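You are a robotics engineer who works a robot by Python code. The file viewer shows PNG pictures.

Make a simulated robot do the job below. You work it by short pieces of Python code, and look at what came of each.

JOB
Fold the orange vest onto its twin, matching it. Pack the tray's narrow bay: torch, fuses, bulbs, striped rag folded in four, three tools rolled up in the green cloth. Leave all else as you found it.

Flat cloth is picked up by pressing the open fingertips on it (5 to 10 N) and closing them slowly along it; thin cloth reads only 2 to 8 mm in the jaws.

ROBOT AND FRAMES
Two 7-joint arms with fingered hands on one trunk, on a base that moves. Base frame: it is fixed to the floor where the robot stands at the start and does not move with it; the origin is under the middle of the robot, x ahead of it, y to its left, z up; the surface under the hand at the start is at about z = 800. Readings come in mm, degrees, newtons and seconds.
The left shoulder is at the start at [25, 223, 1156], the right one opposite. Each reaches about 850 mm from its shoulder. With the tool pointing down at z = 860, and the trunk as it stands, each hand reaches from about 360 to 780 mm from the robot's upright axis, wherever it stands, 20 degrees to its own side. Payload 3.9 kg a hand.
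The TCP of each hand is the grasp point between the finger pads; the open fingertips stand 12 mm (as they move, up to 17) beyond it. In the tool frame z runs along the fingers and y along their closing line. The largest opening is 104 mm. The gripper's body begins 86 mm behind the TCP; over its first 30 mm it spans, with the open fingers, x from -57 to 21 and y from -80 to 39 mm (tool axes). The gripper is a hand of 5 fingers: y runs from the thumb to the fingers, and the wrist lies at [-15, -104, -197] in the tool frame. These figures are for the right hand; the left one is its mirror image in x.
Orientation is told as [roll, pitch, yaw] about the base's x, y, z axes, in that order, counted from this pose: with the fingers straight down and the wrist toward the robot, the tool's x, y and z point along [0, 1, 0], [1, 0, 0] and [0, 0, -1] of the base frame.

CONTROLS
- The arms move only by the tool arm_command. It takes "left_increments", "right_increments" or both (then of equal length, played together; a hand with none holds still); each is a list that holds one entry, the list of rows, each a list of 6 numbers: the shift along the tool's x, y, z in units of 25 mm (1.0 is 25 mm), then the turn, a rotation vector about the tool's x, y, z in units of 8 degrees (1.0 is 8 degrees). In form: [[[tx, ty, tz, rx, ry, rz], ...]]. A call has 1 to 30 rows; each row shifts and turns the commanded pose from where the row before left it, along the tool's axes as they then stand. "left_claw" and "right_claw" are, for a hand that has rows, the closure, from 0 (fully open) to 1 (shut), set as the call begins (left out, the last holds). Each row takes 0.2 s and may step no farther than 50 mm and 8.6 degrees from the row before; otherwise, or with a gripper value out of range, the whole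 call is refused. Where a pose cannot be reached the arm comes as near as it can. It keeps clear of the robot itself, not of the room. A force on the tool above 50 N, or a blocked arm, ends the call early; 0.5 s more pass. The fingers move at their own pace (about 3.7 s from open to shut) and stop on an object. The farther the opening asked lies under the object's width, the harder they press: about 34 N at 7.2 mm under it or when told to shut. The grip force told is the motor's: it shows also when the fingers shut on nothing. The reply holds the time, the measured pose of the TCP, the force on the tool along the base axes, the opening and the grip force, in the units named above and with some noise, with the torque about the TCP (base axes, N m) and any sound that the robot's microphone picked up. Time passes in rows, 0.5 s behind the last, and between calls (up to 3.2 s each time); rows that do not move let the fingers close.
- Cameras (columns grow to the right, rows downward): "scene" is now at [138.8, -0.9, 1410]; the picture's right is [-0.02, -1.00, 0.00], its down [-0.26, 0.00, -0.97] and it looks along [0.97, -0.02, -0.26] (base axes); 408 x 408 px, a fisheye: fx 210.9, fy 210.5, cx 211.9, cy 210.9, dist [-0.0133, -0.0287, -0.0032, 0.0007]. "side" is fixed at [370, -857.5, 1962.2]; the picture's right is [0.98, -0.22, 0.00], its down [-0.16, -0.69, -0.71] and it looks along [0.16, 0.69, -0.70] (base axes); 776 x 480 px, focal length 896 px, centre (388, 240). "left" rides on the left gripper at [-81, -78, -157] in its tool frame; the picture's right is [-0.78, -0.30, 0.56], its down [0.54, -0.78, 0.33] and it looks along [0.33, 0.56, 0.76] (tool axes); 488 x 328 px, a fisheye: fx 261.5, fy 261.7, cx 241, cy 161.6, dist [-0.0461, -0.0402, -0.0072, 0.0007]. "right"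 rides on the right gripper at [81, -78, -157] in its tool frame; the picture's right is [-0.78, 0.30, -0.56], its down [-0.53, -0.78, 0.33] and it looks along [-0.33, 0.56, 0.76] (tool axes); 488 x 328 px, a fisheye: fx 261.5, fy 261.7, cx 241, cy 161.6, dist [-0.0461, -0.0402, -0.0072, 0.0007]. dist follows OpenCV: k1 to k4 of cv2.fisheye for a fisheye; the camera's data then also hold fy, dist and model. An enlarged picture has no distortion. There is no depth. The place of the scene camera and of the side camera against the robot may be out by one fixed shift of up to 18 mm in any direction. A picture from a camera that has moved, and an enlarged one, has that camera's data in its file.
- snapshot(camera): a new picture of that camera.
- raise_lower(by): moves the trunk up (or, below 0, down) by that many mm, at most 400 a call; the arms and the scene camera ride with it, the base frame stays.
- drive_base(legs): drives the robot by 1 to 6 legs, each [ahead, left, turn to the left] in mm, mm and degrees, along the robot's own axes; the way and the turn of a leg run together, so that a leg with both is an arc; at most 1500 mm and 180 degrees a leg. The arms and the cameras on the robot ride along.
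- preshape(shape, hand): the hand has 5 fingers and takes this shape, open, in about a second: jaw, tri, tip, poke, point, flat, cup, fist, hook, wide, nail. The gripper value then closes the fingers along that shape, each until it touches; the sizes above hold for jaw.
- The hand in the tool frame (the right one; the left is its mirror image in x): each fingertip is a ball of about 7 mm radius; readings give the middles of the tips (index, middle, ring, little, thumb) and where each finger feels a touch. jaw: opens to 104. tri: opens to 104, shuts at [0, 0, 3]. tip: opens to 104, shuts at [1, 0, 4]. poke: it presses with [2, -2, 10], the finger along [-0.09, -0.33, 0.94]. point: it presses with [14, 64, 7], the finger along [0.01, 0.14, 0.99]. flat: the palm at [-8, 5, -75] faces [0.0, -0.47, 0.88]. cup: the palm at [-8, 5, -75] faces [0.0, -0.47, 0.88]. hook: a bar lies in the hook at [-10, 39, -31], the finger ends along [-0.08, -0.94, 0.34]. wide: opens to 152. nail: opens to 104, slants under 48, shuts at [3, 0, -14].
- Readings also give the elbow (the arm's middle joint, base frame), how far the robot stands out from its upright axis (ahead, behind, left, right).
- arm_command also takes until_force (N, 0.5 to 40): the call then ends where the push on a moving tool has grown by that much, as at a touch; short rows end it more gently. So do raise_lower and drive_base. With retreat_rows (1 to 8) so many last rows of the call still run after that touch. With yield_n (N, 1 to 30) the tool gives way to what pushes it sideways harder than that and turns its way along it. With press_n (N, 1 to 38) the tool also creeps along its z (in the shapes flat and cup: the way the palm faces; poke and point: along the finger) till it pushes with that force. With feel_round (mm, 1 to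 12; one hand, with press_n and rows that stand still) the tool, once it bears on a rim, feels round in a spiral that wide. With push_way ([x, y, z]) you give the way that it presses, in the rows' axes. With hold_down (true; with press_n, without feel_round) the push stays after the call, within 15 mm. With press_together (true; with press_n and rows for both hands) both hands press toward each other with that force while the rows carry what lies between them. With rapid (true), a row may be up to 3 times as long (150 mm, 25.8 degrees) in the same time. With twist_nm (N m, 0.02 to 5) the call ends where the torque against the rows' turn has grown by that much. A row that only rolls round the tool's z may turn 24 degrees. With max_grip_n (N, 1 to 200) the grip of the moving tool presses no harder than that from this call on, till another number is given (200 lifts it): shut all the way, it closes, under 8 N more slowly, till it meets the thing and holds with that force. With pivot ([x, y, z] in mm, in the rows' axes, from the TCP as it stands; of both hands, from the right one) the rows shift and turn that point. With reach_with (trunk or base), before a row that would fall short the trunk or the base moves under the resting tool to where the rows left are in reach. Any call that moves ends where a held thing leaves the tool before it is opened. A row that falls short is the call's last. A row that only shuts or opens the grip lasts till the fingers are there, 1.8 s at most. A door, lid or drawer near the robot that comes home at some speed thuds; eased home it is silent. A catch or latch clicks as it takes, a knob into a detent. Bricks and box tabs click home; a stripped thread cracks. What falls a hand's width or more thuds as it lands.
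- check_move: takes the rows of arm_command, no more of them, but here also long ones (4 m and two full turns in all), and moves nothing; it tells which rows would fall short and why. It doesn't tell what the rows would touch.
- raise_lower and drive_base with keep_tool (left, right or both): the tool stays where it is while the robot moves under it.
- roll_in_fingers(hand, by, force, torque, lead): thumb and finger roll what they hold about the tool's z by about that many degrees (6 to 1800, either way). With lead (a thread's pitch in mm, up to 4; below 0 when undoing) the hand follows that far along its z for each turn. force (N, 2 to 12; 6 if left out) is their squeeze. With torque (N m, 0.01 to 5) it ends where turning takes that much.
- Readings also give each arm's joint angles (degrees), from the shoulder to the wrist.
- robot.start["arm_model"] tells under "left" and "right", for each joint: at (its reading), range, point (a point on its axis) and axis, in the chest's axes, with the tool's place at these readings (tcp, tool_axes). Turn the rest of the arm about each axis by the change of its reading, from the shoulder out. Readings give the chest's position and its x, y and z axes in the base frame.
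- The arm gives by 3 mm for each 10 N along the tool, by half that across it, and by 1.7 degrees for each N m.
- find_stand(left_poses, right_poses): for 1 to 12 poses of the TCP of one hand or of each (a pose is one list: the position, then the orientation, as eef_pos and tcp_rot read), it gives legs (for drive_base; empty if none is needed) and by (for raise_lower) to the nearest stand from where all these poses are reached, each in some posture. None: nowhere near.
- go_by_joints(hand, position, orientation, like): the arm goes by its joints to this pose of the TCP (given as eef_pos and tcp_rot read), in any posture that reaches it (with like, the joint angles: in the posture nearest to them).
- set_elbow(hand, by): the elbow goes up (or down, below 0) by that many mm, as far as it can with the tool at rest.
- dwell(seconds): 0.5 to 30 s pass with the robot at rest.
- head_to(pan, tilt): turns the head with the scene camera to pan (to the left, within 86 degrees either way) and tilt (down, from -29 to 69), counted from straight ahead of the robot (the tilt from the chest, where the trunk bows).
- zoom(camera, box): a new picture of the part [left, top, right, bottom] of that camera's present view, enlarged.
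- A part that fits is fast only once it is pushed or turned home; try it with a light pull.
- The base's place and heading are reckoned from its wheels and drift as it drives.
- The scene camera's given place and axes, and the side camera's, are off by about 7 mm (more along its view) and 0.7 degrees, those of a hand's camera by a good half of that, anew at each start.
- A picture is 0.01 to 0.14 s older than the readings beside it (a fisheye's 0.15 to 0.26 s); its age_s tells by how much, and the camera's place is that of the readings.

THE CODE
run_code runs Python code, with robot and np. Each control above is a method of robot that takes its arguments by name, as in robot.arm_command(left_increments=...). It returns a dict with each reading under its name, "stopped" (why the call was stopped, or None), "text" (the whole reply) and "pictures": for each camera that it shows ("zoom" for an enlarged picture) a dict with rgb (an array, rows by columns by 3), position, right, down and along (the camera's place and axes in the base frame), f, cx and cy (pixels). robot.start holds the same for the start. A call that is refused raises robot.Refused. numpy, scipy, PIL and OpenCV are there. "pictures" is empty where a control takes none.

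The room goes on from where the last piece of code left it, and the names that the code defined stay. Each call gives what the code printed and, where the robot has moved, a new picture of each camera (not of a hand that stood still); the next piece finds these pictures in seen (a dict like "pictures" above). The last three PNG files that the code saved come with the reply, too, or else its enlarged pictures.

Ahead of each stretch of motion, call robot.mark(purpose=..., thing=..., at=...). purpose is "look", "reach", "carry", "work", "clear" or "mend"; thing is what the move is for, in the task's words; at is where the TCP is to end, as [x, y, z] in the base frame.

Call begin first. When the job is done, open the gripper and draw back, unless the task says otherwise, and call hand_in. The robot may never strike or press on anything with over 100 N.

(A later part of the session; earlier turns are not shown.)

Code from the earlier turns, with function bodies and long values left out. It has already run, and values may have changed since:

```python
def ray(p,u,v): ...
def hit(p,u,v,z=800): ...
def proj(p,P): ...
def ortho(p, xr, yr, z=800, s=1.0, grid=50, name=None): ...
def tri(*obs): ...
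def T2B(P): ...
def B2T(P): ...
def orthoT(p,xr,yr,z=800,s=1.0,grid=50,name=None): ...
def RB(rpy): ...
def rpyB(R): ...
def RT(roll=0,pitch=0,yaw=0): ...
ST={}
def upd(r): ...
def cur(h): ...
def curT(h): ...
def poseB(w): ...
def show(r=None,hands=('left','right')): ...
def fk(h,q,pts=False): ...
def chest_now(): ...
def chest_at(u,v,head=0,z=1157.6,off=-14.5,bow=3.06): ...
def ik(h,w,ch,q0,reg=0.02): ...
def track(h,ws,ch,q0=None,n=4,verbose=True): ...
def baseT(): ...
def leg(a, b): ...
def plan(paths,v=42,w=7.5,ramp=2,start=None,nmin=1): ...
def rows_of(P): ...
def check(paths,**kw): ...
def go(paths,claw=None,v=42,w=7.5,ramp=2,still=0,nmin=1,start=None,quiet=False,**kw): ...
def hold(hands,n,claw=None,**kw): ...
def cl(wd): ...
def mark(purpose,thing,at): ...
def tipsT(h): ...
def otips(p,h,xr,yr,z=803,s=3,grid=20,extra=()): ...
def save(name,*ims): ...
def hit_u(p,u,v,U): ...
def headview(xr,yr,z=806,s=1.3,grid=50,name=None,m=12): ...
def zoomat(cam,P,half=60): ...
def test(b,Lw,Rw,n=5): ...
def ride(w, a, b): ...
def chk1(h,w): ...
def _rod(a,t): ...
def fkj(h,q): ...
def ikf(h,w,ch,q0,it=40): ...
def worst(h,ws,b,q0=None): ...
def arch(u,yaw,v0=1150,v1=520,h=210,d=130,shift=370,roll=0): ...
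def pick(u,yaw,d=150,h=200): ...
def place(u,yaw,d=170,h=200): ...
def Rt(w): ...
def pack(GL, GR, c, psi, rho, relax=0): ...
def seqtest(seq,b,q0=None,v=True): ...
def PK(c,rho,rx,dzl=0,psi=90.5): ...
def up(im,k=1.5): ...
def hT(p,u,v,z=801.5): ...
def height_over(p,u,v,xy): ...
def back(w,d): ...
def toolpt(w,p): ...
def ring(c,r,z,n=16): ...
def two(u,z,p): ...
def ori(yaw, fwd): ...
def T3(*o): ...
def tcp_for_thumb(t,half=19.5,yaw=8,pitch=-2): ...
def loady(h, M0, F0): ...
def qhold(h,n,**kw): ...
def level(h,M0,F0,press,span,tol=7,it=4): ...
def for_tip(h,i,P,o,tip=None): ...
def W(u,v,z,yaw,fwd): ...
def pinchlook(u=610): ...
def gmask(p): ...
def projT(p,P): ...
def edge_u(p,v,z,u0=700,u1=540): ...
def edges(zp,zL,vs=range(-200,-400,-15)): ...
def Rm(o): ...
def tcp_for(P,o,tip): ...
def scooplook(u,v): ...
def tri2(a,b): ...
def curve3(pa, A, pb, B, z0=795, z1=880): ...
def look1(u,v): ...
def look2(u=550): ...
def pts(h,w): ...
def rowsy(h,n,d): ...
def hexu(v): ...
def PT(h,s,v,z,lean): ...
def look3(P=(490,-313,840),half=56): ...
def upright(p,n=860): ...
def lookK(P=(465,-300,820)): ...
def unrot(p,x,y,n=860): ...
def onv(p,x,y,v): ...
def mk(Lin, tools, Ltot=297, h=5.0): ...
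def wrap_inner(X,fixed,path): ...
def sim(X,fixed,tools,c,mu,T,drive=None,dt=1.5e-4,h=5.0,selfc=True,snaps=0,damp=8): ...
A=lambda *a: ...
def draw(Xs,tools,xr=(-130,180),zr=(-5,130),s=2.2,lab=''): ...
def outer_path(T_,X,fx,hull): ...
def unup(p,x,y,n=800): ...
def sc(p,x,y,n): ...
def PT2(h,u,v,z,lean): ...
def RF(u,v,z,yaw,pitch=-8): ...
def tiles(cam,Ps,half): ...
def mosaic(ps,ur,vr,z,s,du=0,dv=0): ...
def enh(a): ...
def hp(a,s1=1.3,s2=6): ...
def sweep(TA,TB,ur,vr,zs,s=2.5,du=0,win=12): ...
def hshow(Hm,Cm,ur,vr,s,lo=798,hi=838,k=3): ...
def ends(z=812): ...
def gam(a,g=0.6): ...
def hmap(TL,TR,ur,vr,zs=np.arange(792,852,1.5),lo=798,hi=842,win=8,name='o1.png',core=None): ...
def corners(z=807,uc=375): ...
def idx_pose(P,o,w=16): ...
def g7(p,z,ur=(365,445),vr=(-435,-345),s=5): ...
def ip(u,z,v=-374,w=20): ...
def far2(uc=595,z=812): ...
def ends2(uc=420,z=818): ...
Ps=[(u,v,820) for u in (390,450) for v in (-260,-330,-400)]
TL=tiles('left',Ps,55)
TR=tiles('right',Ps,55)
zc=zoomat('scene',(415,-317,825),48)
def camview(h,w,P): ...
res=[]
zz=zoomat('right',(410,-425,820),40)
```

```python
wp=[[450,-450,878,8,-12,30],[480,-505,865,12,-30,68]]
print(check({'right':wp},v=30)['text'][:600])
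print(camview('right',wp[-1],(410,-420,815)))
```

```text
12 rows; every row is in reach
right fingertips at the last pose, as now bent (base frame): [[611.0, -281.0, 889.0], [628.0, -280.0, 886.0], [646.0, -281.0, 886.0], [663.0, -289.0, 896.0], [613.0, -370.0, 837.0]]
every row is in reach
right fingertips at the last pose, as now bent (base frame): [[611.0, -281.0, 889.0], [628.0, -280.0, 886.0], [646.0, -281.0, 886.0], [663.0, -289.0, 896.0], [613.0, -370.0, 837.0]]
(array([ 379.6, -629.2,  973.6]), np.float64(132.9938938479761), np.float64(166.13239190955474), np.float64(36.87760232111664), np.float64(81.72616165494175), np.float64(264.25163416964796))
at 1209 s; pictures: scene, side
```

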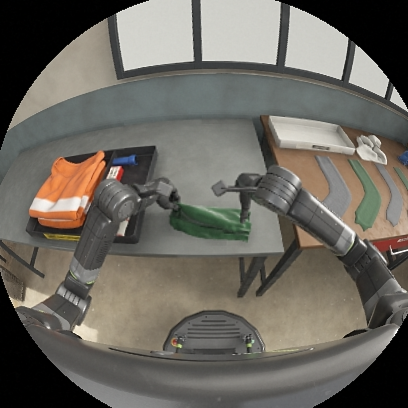

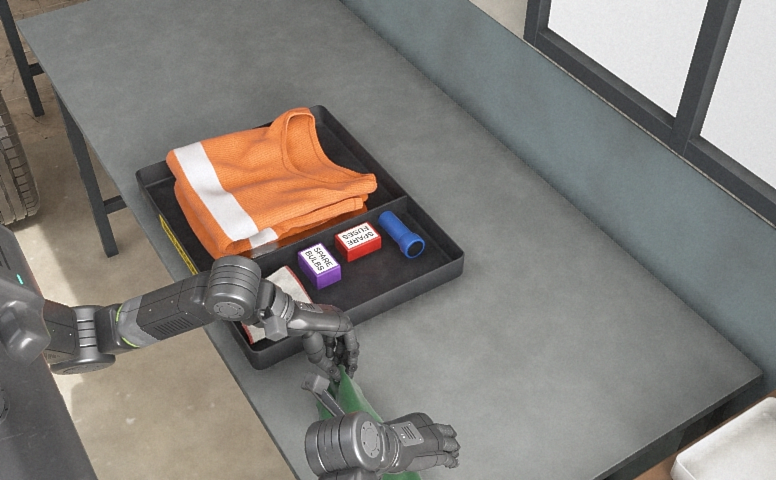

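```python
wp=[[450,-450,886,8,-12,30],[480,-505,882,12,-32,68]]
mark('look','rolled-up tools',wp[-1])
r=go({'right':wp},v=30,still=2)
zz=zoomat('right',(405,-415,818),55); save('o1.png',up(gam(zz['rgb'],.55),2.6))
save('o2.png',up(gam(zoomat('right',(410,-340,825),85)['rgb'],.6),2.4))
ZE=zz
```

```text
R [ 480.8 -505.2  882.9   11.9  -32.2   68.3] F [1.1 0.7 0.5] w 89.2 g 0.2 q [42, 44, -35, 76, 120, -68, -66]
t 1211.7 base [ -28.3 -313.3] -0.1 chest [ -40.8 -315.9 1162.7] trunk [-277.0, 114.0]
at 1212 s; pictures: scene, right, side, o1.png, o2.png
```

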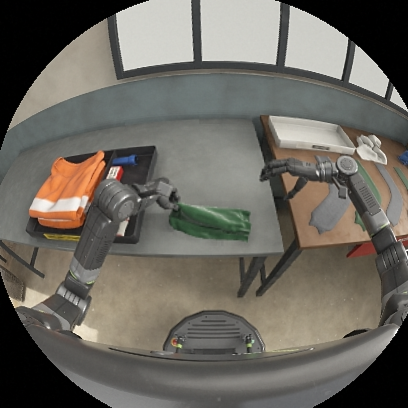

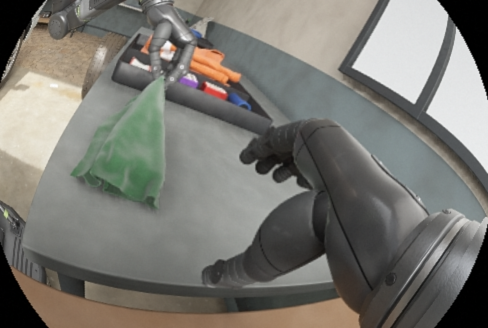

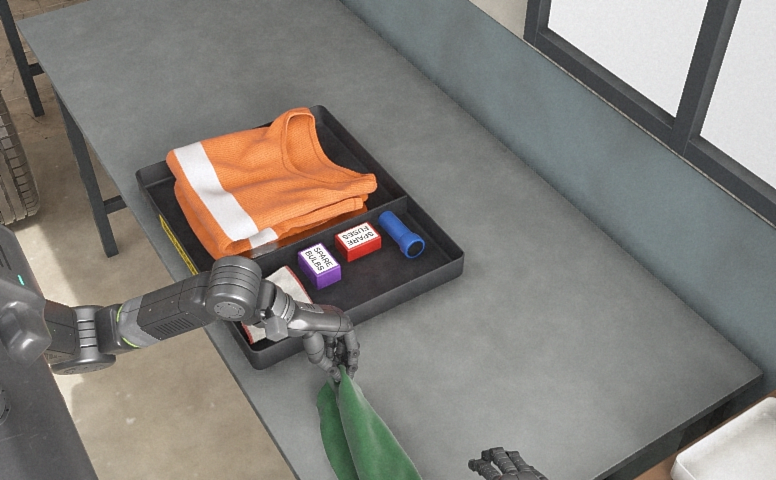

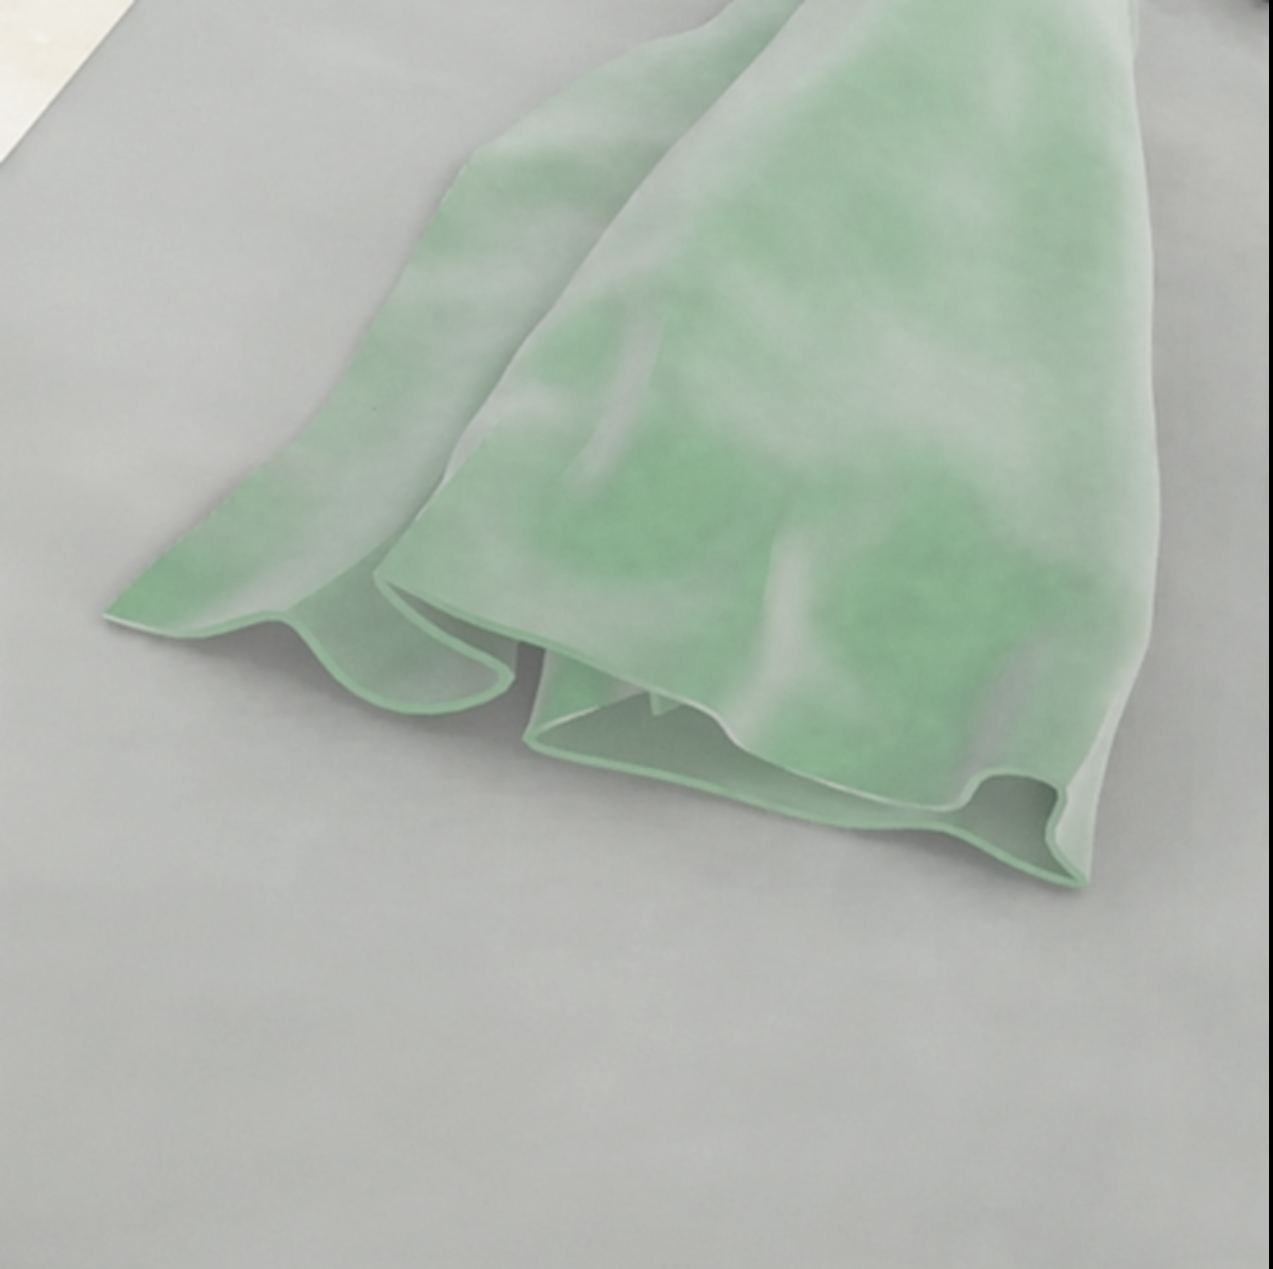

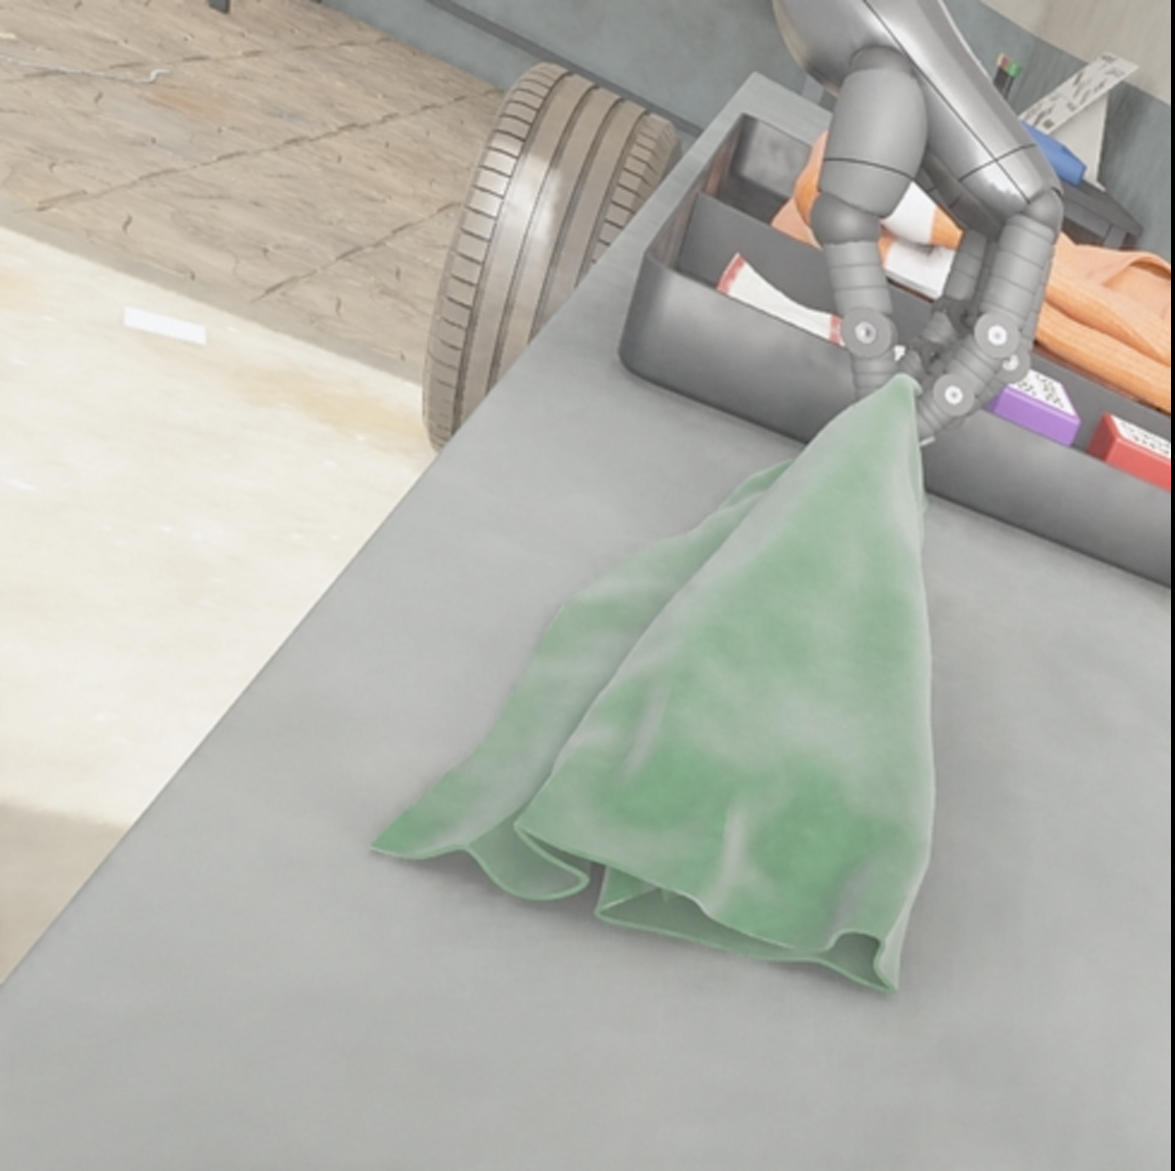

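```python
print(ZE['rgb'].shape)
def onplane_v(p,x,y,k,v):
    d=np.array(p['along'])+ (x/k-p['cx'])/p['f']*np.array(p['right'])+(y/k-p['cy'])/p['f']*np.array(p['down'])
    o=B2T(np.array(p['position'])); e=B2T(np.array(p['position'])+d*100)-o
    return o+e*(v-o[1])/e[1]
def onplane_z(p,x,y,k,z):
    d=np.array(p['along'])+ (x/k-p['cx'])/p['f']*np.array(p['right'])+(y/k-p['cy'])/p['f']*np.array(p['down'])
    o=B2T(np.array(p['position'])); e=B2T(np.array(p['position'])+d*100)-o
    return o+e*(z-o[2])/e[2]
rim=[(105,617),(185,637),(275,615),(350,690),(420,712),(490,700),(512,678),(440,635),(377,575),(520,640),(640,685),(715,715),(745,748),(850,790),(950,808),(985,775),(1055,785),(1050,840),(1087,885),(940,828),(850,825),(700,785),(527,740),(600,708),(650,692)]
P3=np.array([onplane_v(ZE,x,y,2.6,-430) for x,y in rim]); print(P3.round().tolist()); print(np.cumsum(np.r_[0,np.linalg.norm(np.diff(P3,axis=0),axis=1)]).round())
for xy in [(105,617),(420,712),(527,740),(850,825),(1087,885)]: print(onplane_z(ZE,*xy,2.6,802.5).round(1))
z2=zoomat('right',(405,-425,812),24); save('o1.png',up(gam(z2['rgb'],.5),2.6))
```

```text
(488, 488, 3)
[[347.0, -430.0, 811.0], [354.0, -430.0, 811.0], [361.0, -430.0, 816.0], [369.0, -430.0, 808.0], [375.0, -430.0, 807.0], [381.0, -430.0, 810.0], [383.0, -430.0, 814.0], [375.0, -430.0, 817.0], [368.0, -430.0, 824.0], [382.0, -430.0, 819.0], [394.0, -430.0, 816.0], [403.0, -430.0, 814.0], [407.0, -430.0, 810.0], [419.0, -430.0, 807.0], [431.0, -430.0, 807.0], [433.0, -430.0, 813.0], [441.0, -430.0, 813.0], [444.0, -430.0, 805.0], [450.0, -430.0, 798.0], [431.0, -430.0, 803.0], [421.0, -430.0, 801.0], [404.0, -430.0, 803.0], [386.0, -430.0, 805.0], [392.0, -430.0, 812.0], [396.0, -430.0, 815.0]]
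[  0.   7.  15.  27.  33.  40.  44.  53.  62.  77.  89.  98. 103. 116.
 128. 134. 142. 151. 161. 181. 191. 208. 226. 235. 240.]
[ 345.4 -419.8  802.5]
[ 375.2 -425.4  802.5]
[ 385.9 -426.8  802.5]
[ 420.6 -431.2  802.5]
[ 448.8 -434.4  802.5]
at 1212 s; pictures: o1.png
```

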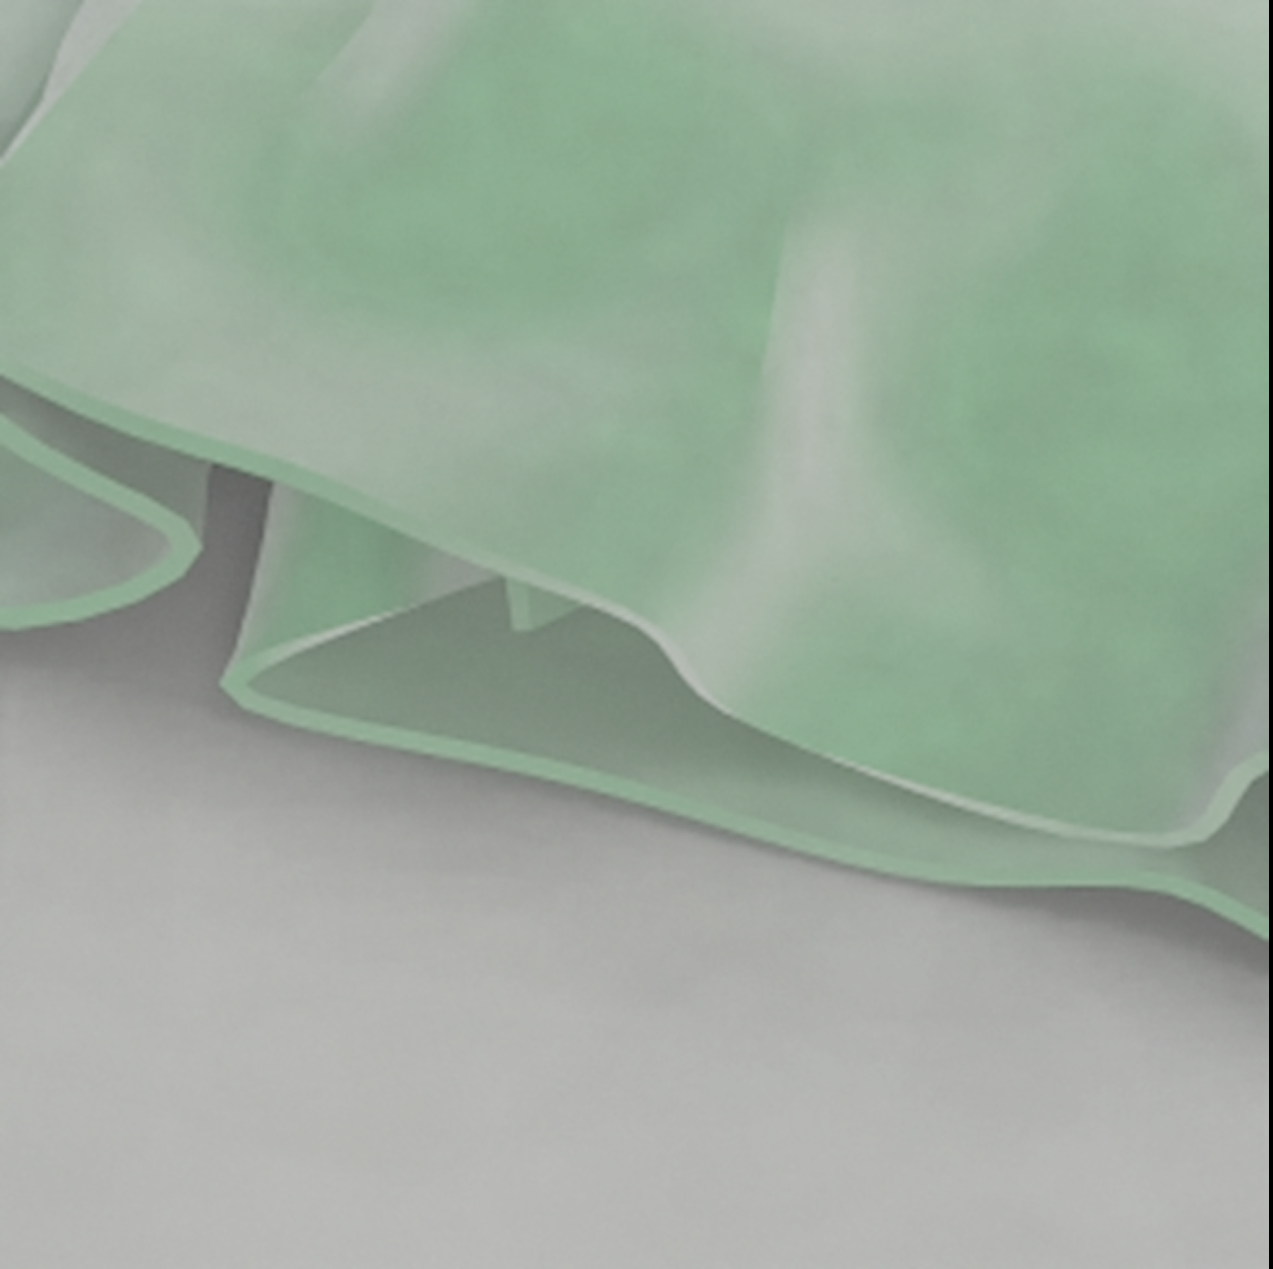

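```python
mark('reach','rolled-up tools',(426,-362,880))
r=go({'right':[[452,-450,892,8,-12,30],[426,-362,884,5,-2,-2]],'left':[[426,-213,880,-21,-3,-3],[426,-217,900,-22,-3,-4]]},v=26,still=4)
Ps=[(u,v,825) for u in (390,450) for v in (-290,-345,-400)]
TL=tiles('left',Ps,50); TR=tiles('right',Ps,55)
Hm,Cm=hmap(TL,TR,(335,490),(-450,-250),zs=np.arange(795,890,1.5),lo=798,hi=870,core=((380,455),(-390,-300)))
zc=zoomat('scene',(415,-317,835),48); save('o3.png',up(gam(zc['rgb'],.7),2.2))
save('o2.png',up(gam(zoomat('left',(425,-340,825),70)['rgb'],.7),1.8),up(gam(zoomat('right',(425,-320,830),115)['rgb'],.7),1.8))
```

```text
R [ 425.5 -361.6  882.8    4.6   -1.9   -2. ] F [0.4 0.3 0.5] w 89.2 g 0.0 q [50, 24, -59, 118, 20, -98, 68]
L [ 424.8 -216.7  900.9  -21.8   -3.1   -4.1] F [ 0.3 -0.3 -1.5] w 1.2 g 33.4 q [26, 25, -24, 124, 31, -86, 44]
t 1215.9 base [ -28.3 -313.3] -0.1 chest [ -40.9 -314.7 1162.4] trunk [-277.0, 114.0]
du 0 0.78
v:  [-270, -290, -310, -330, -350, -370, -390, -410, -430]
480 [814, 814, 808, 0, 801, 795, 807, 0, 0]
470 [829, 829, 826, 823, 814, 796, 814, 0, 0]
460 [847, 846, 843, 838, 826, 823, 820, 814, 0]
450 [861, 861, 858, 850, 843, 837, 834, 0, 0]
440 [876, 876, 867, 859, 850, 843, 838, 0, 0]
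430 [889, 883, 870, 882, 850, 843, 840, 0, 0]
420 [0, 885, 871, 862, 852, 843, 835, 0, 0]
410 [0, 888, 879, 865, 853, 847, 0, 0, 0]
400 [840, 885, 877, 0, 855, 0, 0, 0, 0]
390 [0, 844, 834, 823, 859, 0, 0, 0, 0]
380 [0, 817, 0, 829, 820, 0, 0, 0, 0]
370 [795, 0, 0, 0, 813, 811, 0, 0, 889]
360 [0, 795, 0, 0, 0, 0, 816, 816, 885]
350 [0, 0, 0, 795, 795, 795, 795, 0, 0]
340 [0, 0, 0, 889, 0, 798, 795, 0, 0]
at 1216 s; pictures: scene, right, left, side, o1.png, o3.png, o2.png
```

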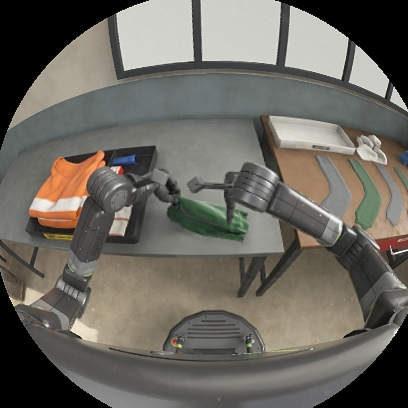

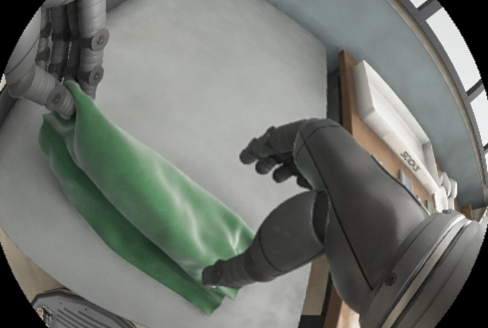

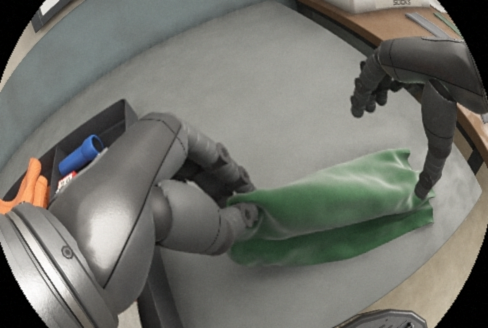

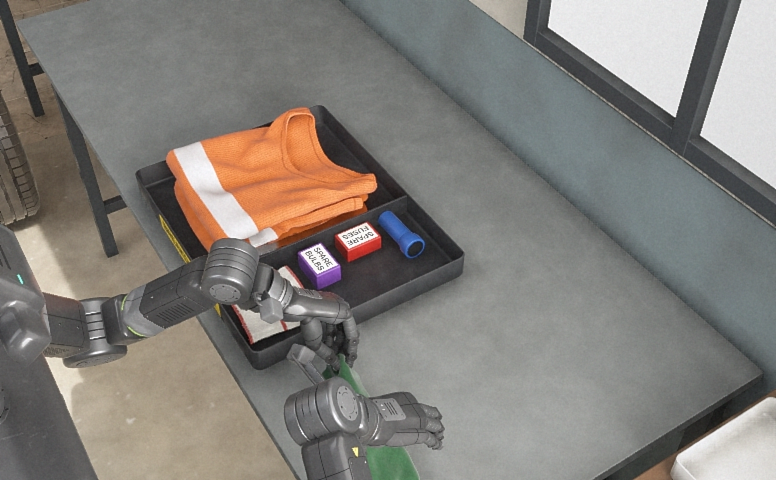

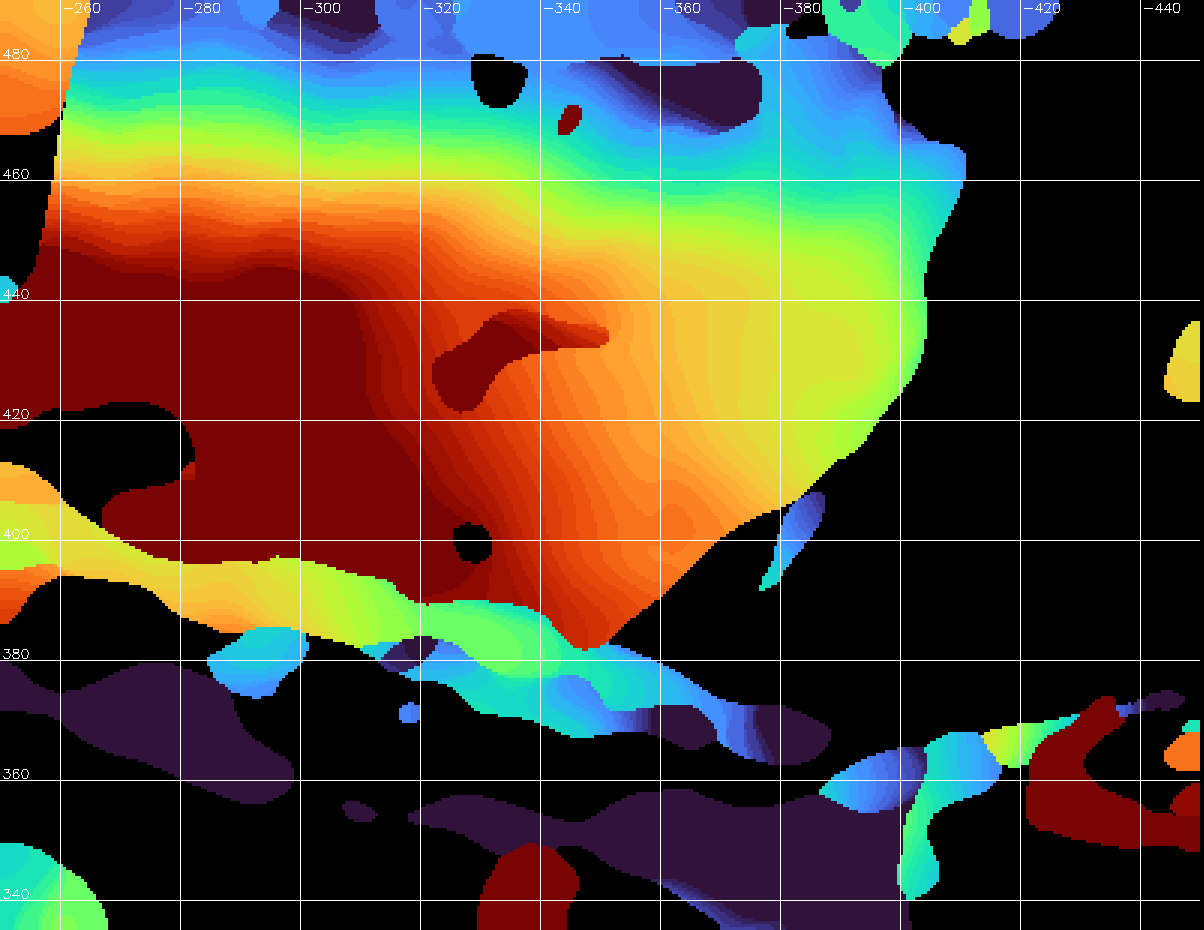

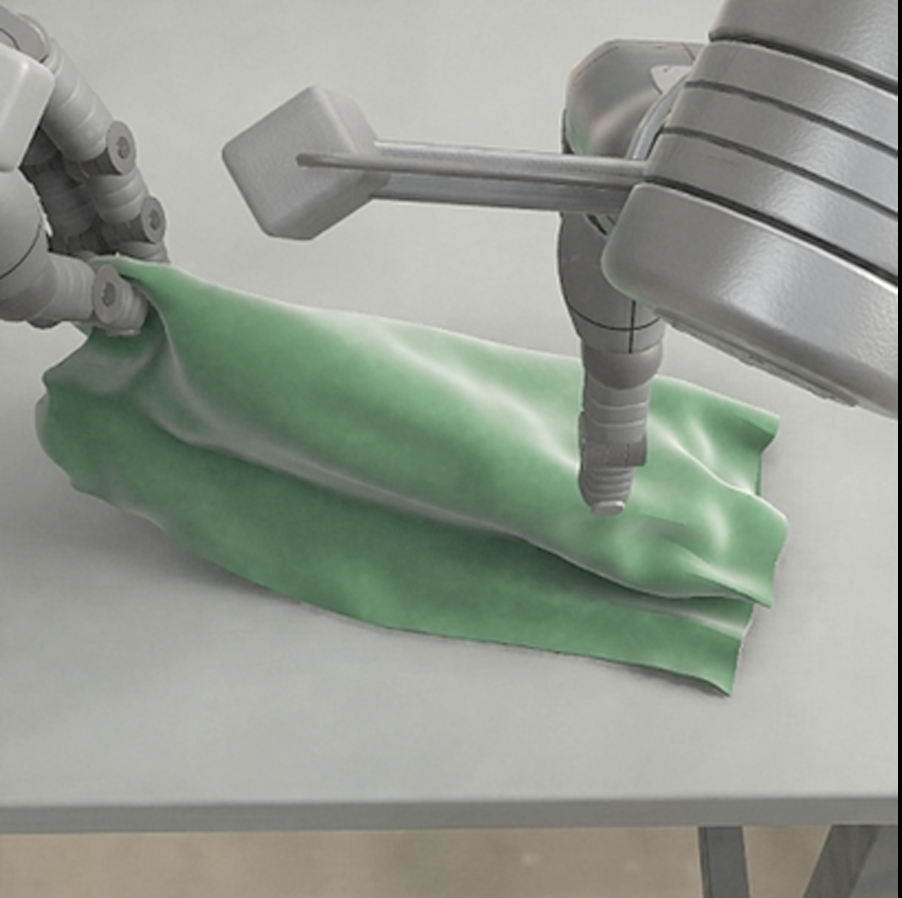

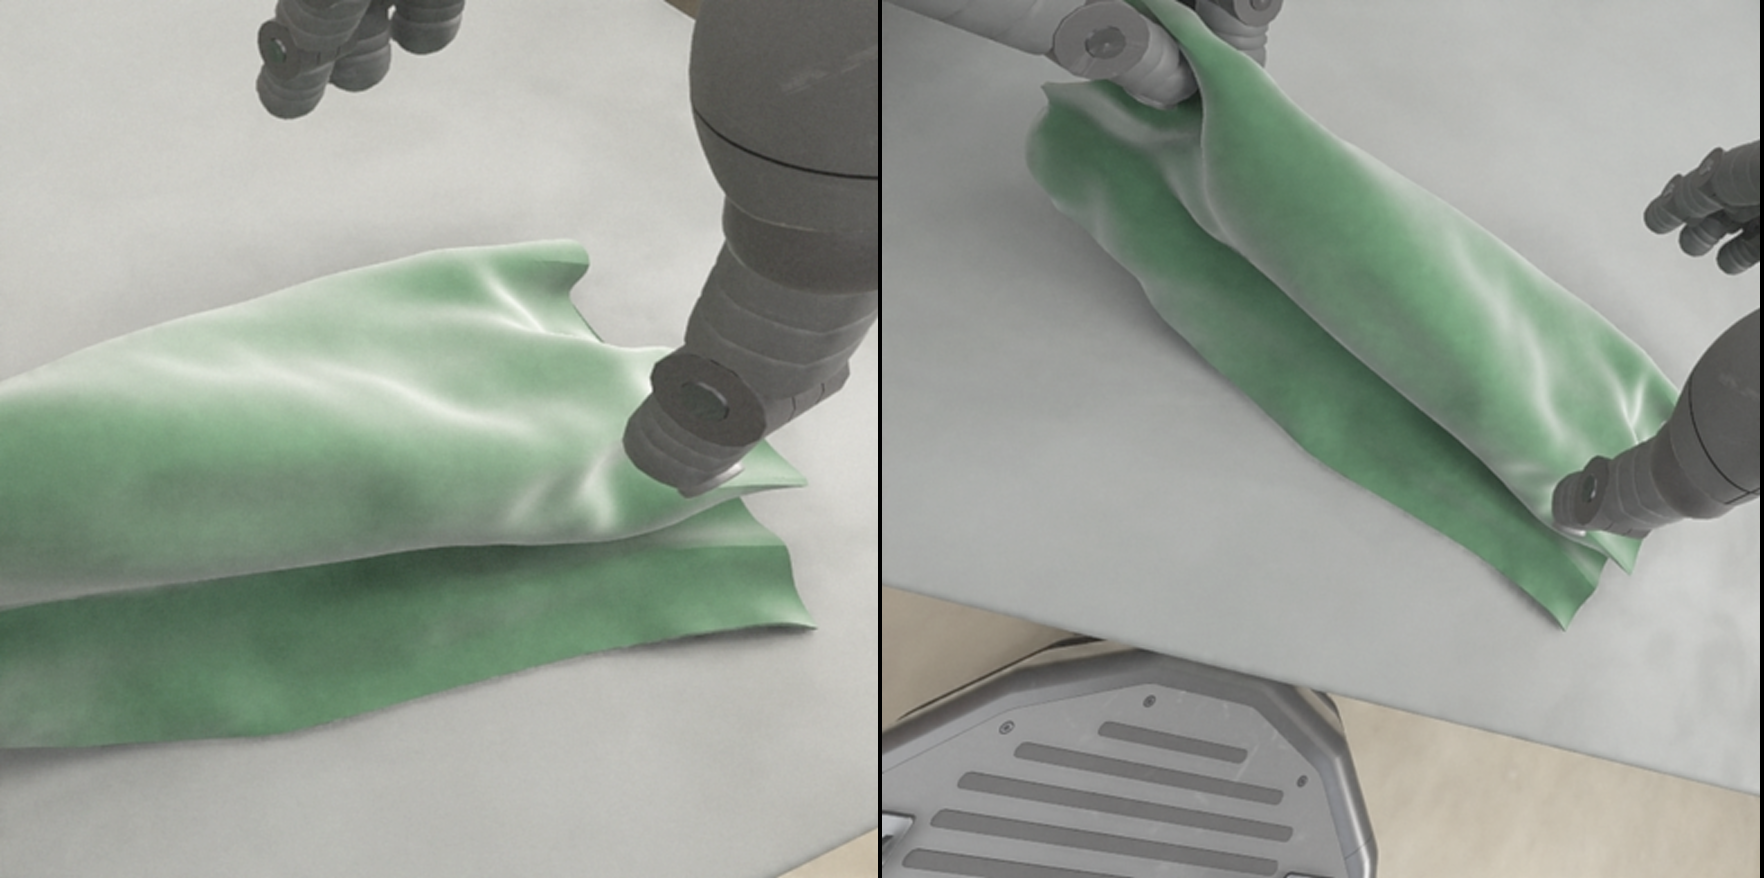

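```python
print(np.round(tipsT('right'),1).tolist()); print(ST['right_fingertips'])
mark('reach','rolled-up tools',(424,-360,819))
r=go({'right':[[424,-360,850,5,-2,-2],[424,-360,819,5,-2,-2]]},claw={'right':cl(82)},v=9,still=2,until_force=5)
print(np.round(tipsT('right'),1).tolist())
save('o2.png',up(gam(zoomat('left',(425,-350,820),55)['rgb'],.7),1.8),up(gam(zoomat('right',(425,-350,820),95)['rgb'],.7),1.8))
```

```text
[[477.2, -357.4, 881.9], [476.6, -374.4, 880.3], [475.9, -391.5, 882.2], [473.7, -406.9, 895.5], [373.8, -360.4, 877.7]]
[[5.8, 51.5, 3.1], [-11.3, 51.5, 3.3], [-28.2, 51.4, 0.0], [-42.6, 50.2, -14.5], [-0.9, -51.8, 3.3]]
R [ 424.5 -360.   819.     5.1   -2.3   -2. ] F [0.3 0.3 0.4] w 81.7 g 0.1 q [44, 25, -63, 114, 14, -89, 70]
t 1220.3 base [ -28.3 -313.3] -0.1 chest [ -40.9 -314.8 1161.8] trunk [-277.0, 114.0]
[[472.2, -356.5, 816.9], [472.4, -372.5, 816.9], [471.7, -390.1, 819.0], [467.7, -405.0, 830.4], [375.2, -357.6, 813.6]]
at 1221 s; pictures: scene, right, side, o2.png
```

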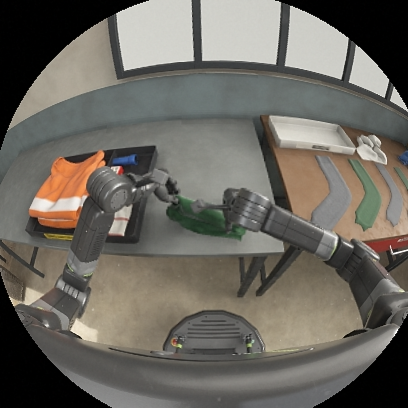

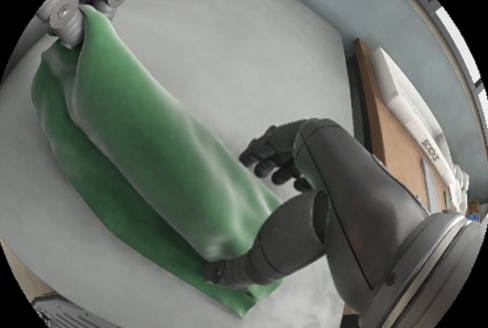

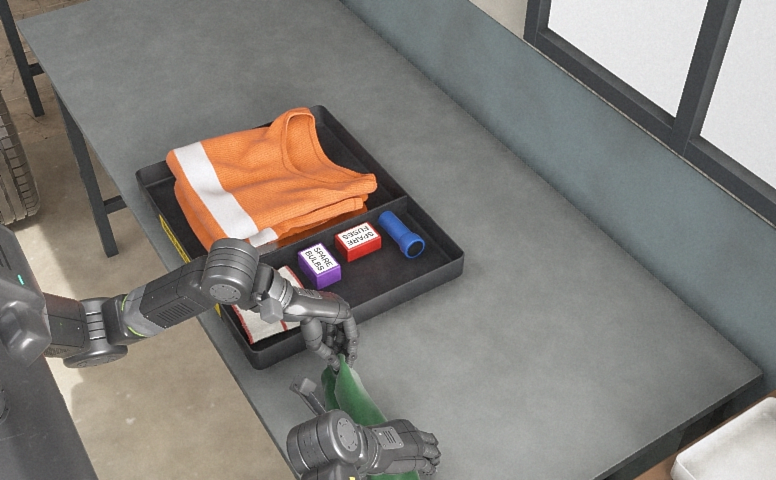

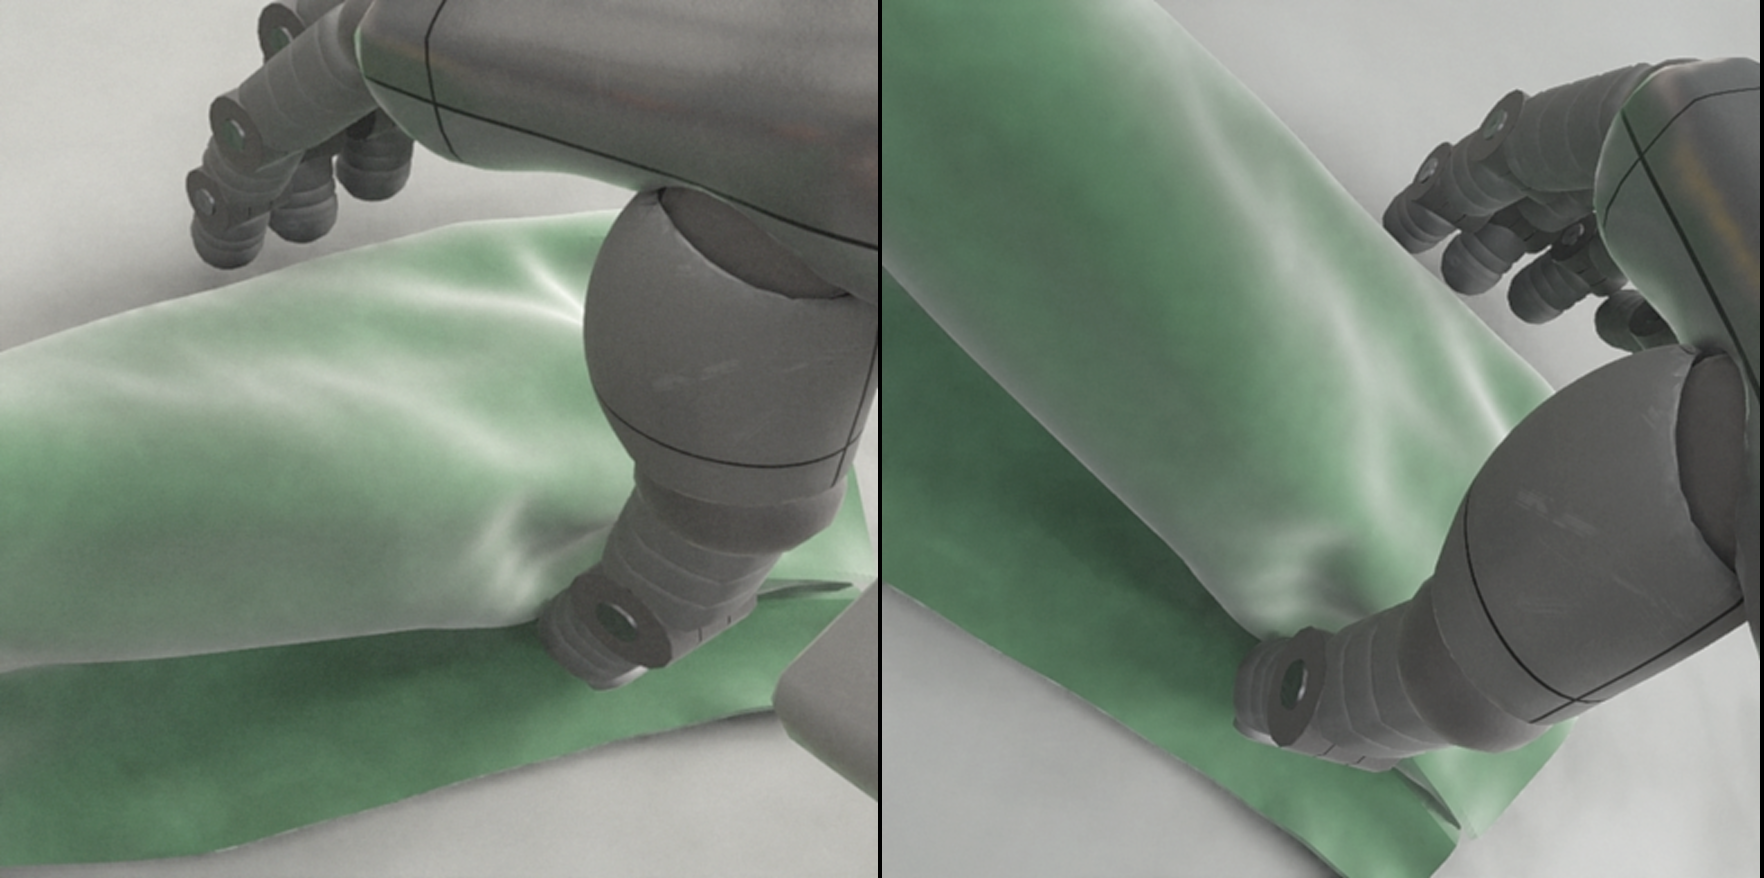

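```python
r=go({'right':[[423,-360,812.8,4,0,-2]]},v=3,still=1,until_force=5)
print(np.round(tipsT('right'),1).tolist())
r=hold(['right'],14,claw={'right':1.0},max_grip_n=14)
r=hold(['left','right'],4)
print(np.round(tipsT('right'),1).tolist()); print({k:v for k,v in ST.items() if 'touch' in k})
save('o2.png',up(gam(zoomat('left',(425,-350,820),55)['rgb'],.7),1.8),up(gam(zoomat('right',(425,-350,820),95)['rgb'],.7),1.8))
zc=zoomat('scene',(415,-317,835),48); save('o3.png',up(gam(zc['rgb'],.7),2.2))
```

```text
R [ 422.8 -359.7  813.5    3.8   -0.1   -2. ] F [ 0.1 -0.   0.6] w 81.7 g 0.1 q [44, 24, -63, 112, 16, -90, 69]
t 1222.3 base [ -28.4 -313.3] -0.1 chest [ -40.9 -314.8 1161.8] trunk [-277.0, 114.0]
[[470.4, -356.3, 809.5], [470.6, -372.3, 809.8], [470.0, -389.9, 812.3], [466.4, -404.5, 824.1], [373.4, -357.4, 809.9]]
R [ 422.8 -359.7  813.1    3.8   -0.1   -2. ] F [1.4 0.4 1.9] w 3.0 g 13.9 q [44, 24, -63, 112, 15, -90, 69]
t 1228.5 base [ -28.4 -313.3] -0.1 chest [ -41.  -314.7 1161.9] trunk [-277.0, 114.0]
L [ 424.6 -217.4  900.8  -21.8   -3.1   -4.1] F [ 0.2 -0.1 -0.7] w 1.2 g 34.5 q [26, 25, -24, 124, 31, -86, 44]
R [ 422.8 -359.7  813.     3.8   -0.1   -2. ] F [1.2 0.3 1.8] w 2.8 g 13.5 q [44, 24, -63, 112, 15, -90, 69]
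t 1229.6 base [ -28.3 -313.3] -0.1 chest [ -41.  -314.7 1161.9] trunk [-277.0, 114.0]
[[426.1, -351.4, 809.3], [421.3, -369.7, 808.0], [425.3, -388.2, 811.5], [435.3, -403.0, 822.7], [399.9, -358.3, 809.4]]
{'right_touch': [[7.8, 1.6, -9.9], [-10.3, -5.9, -1.3], None, None, None], 'left_touch': [None, None, None, None, [-4.2, -8.7, 10.6]]}
at 1230 s; pictures: scene, right, side, o2.png, o3.png
```

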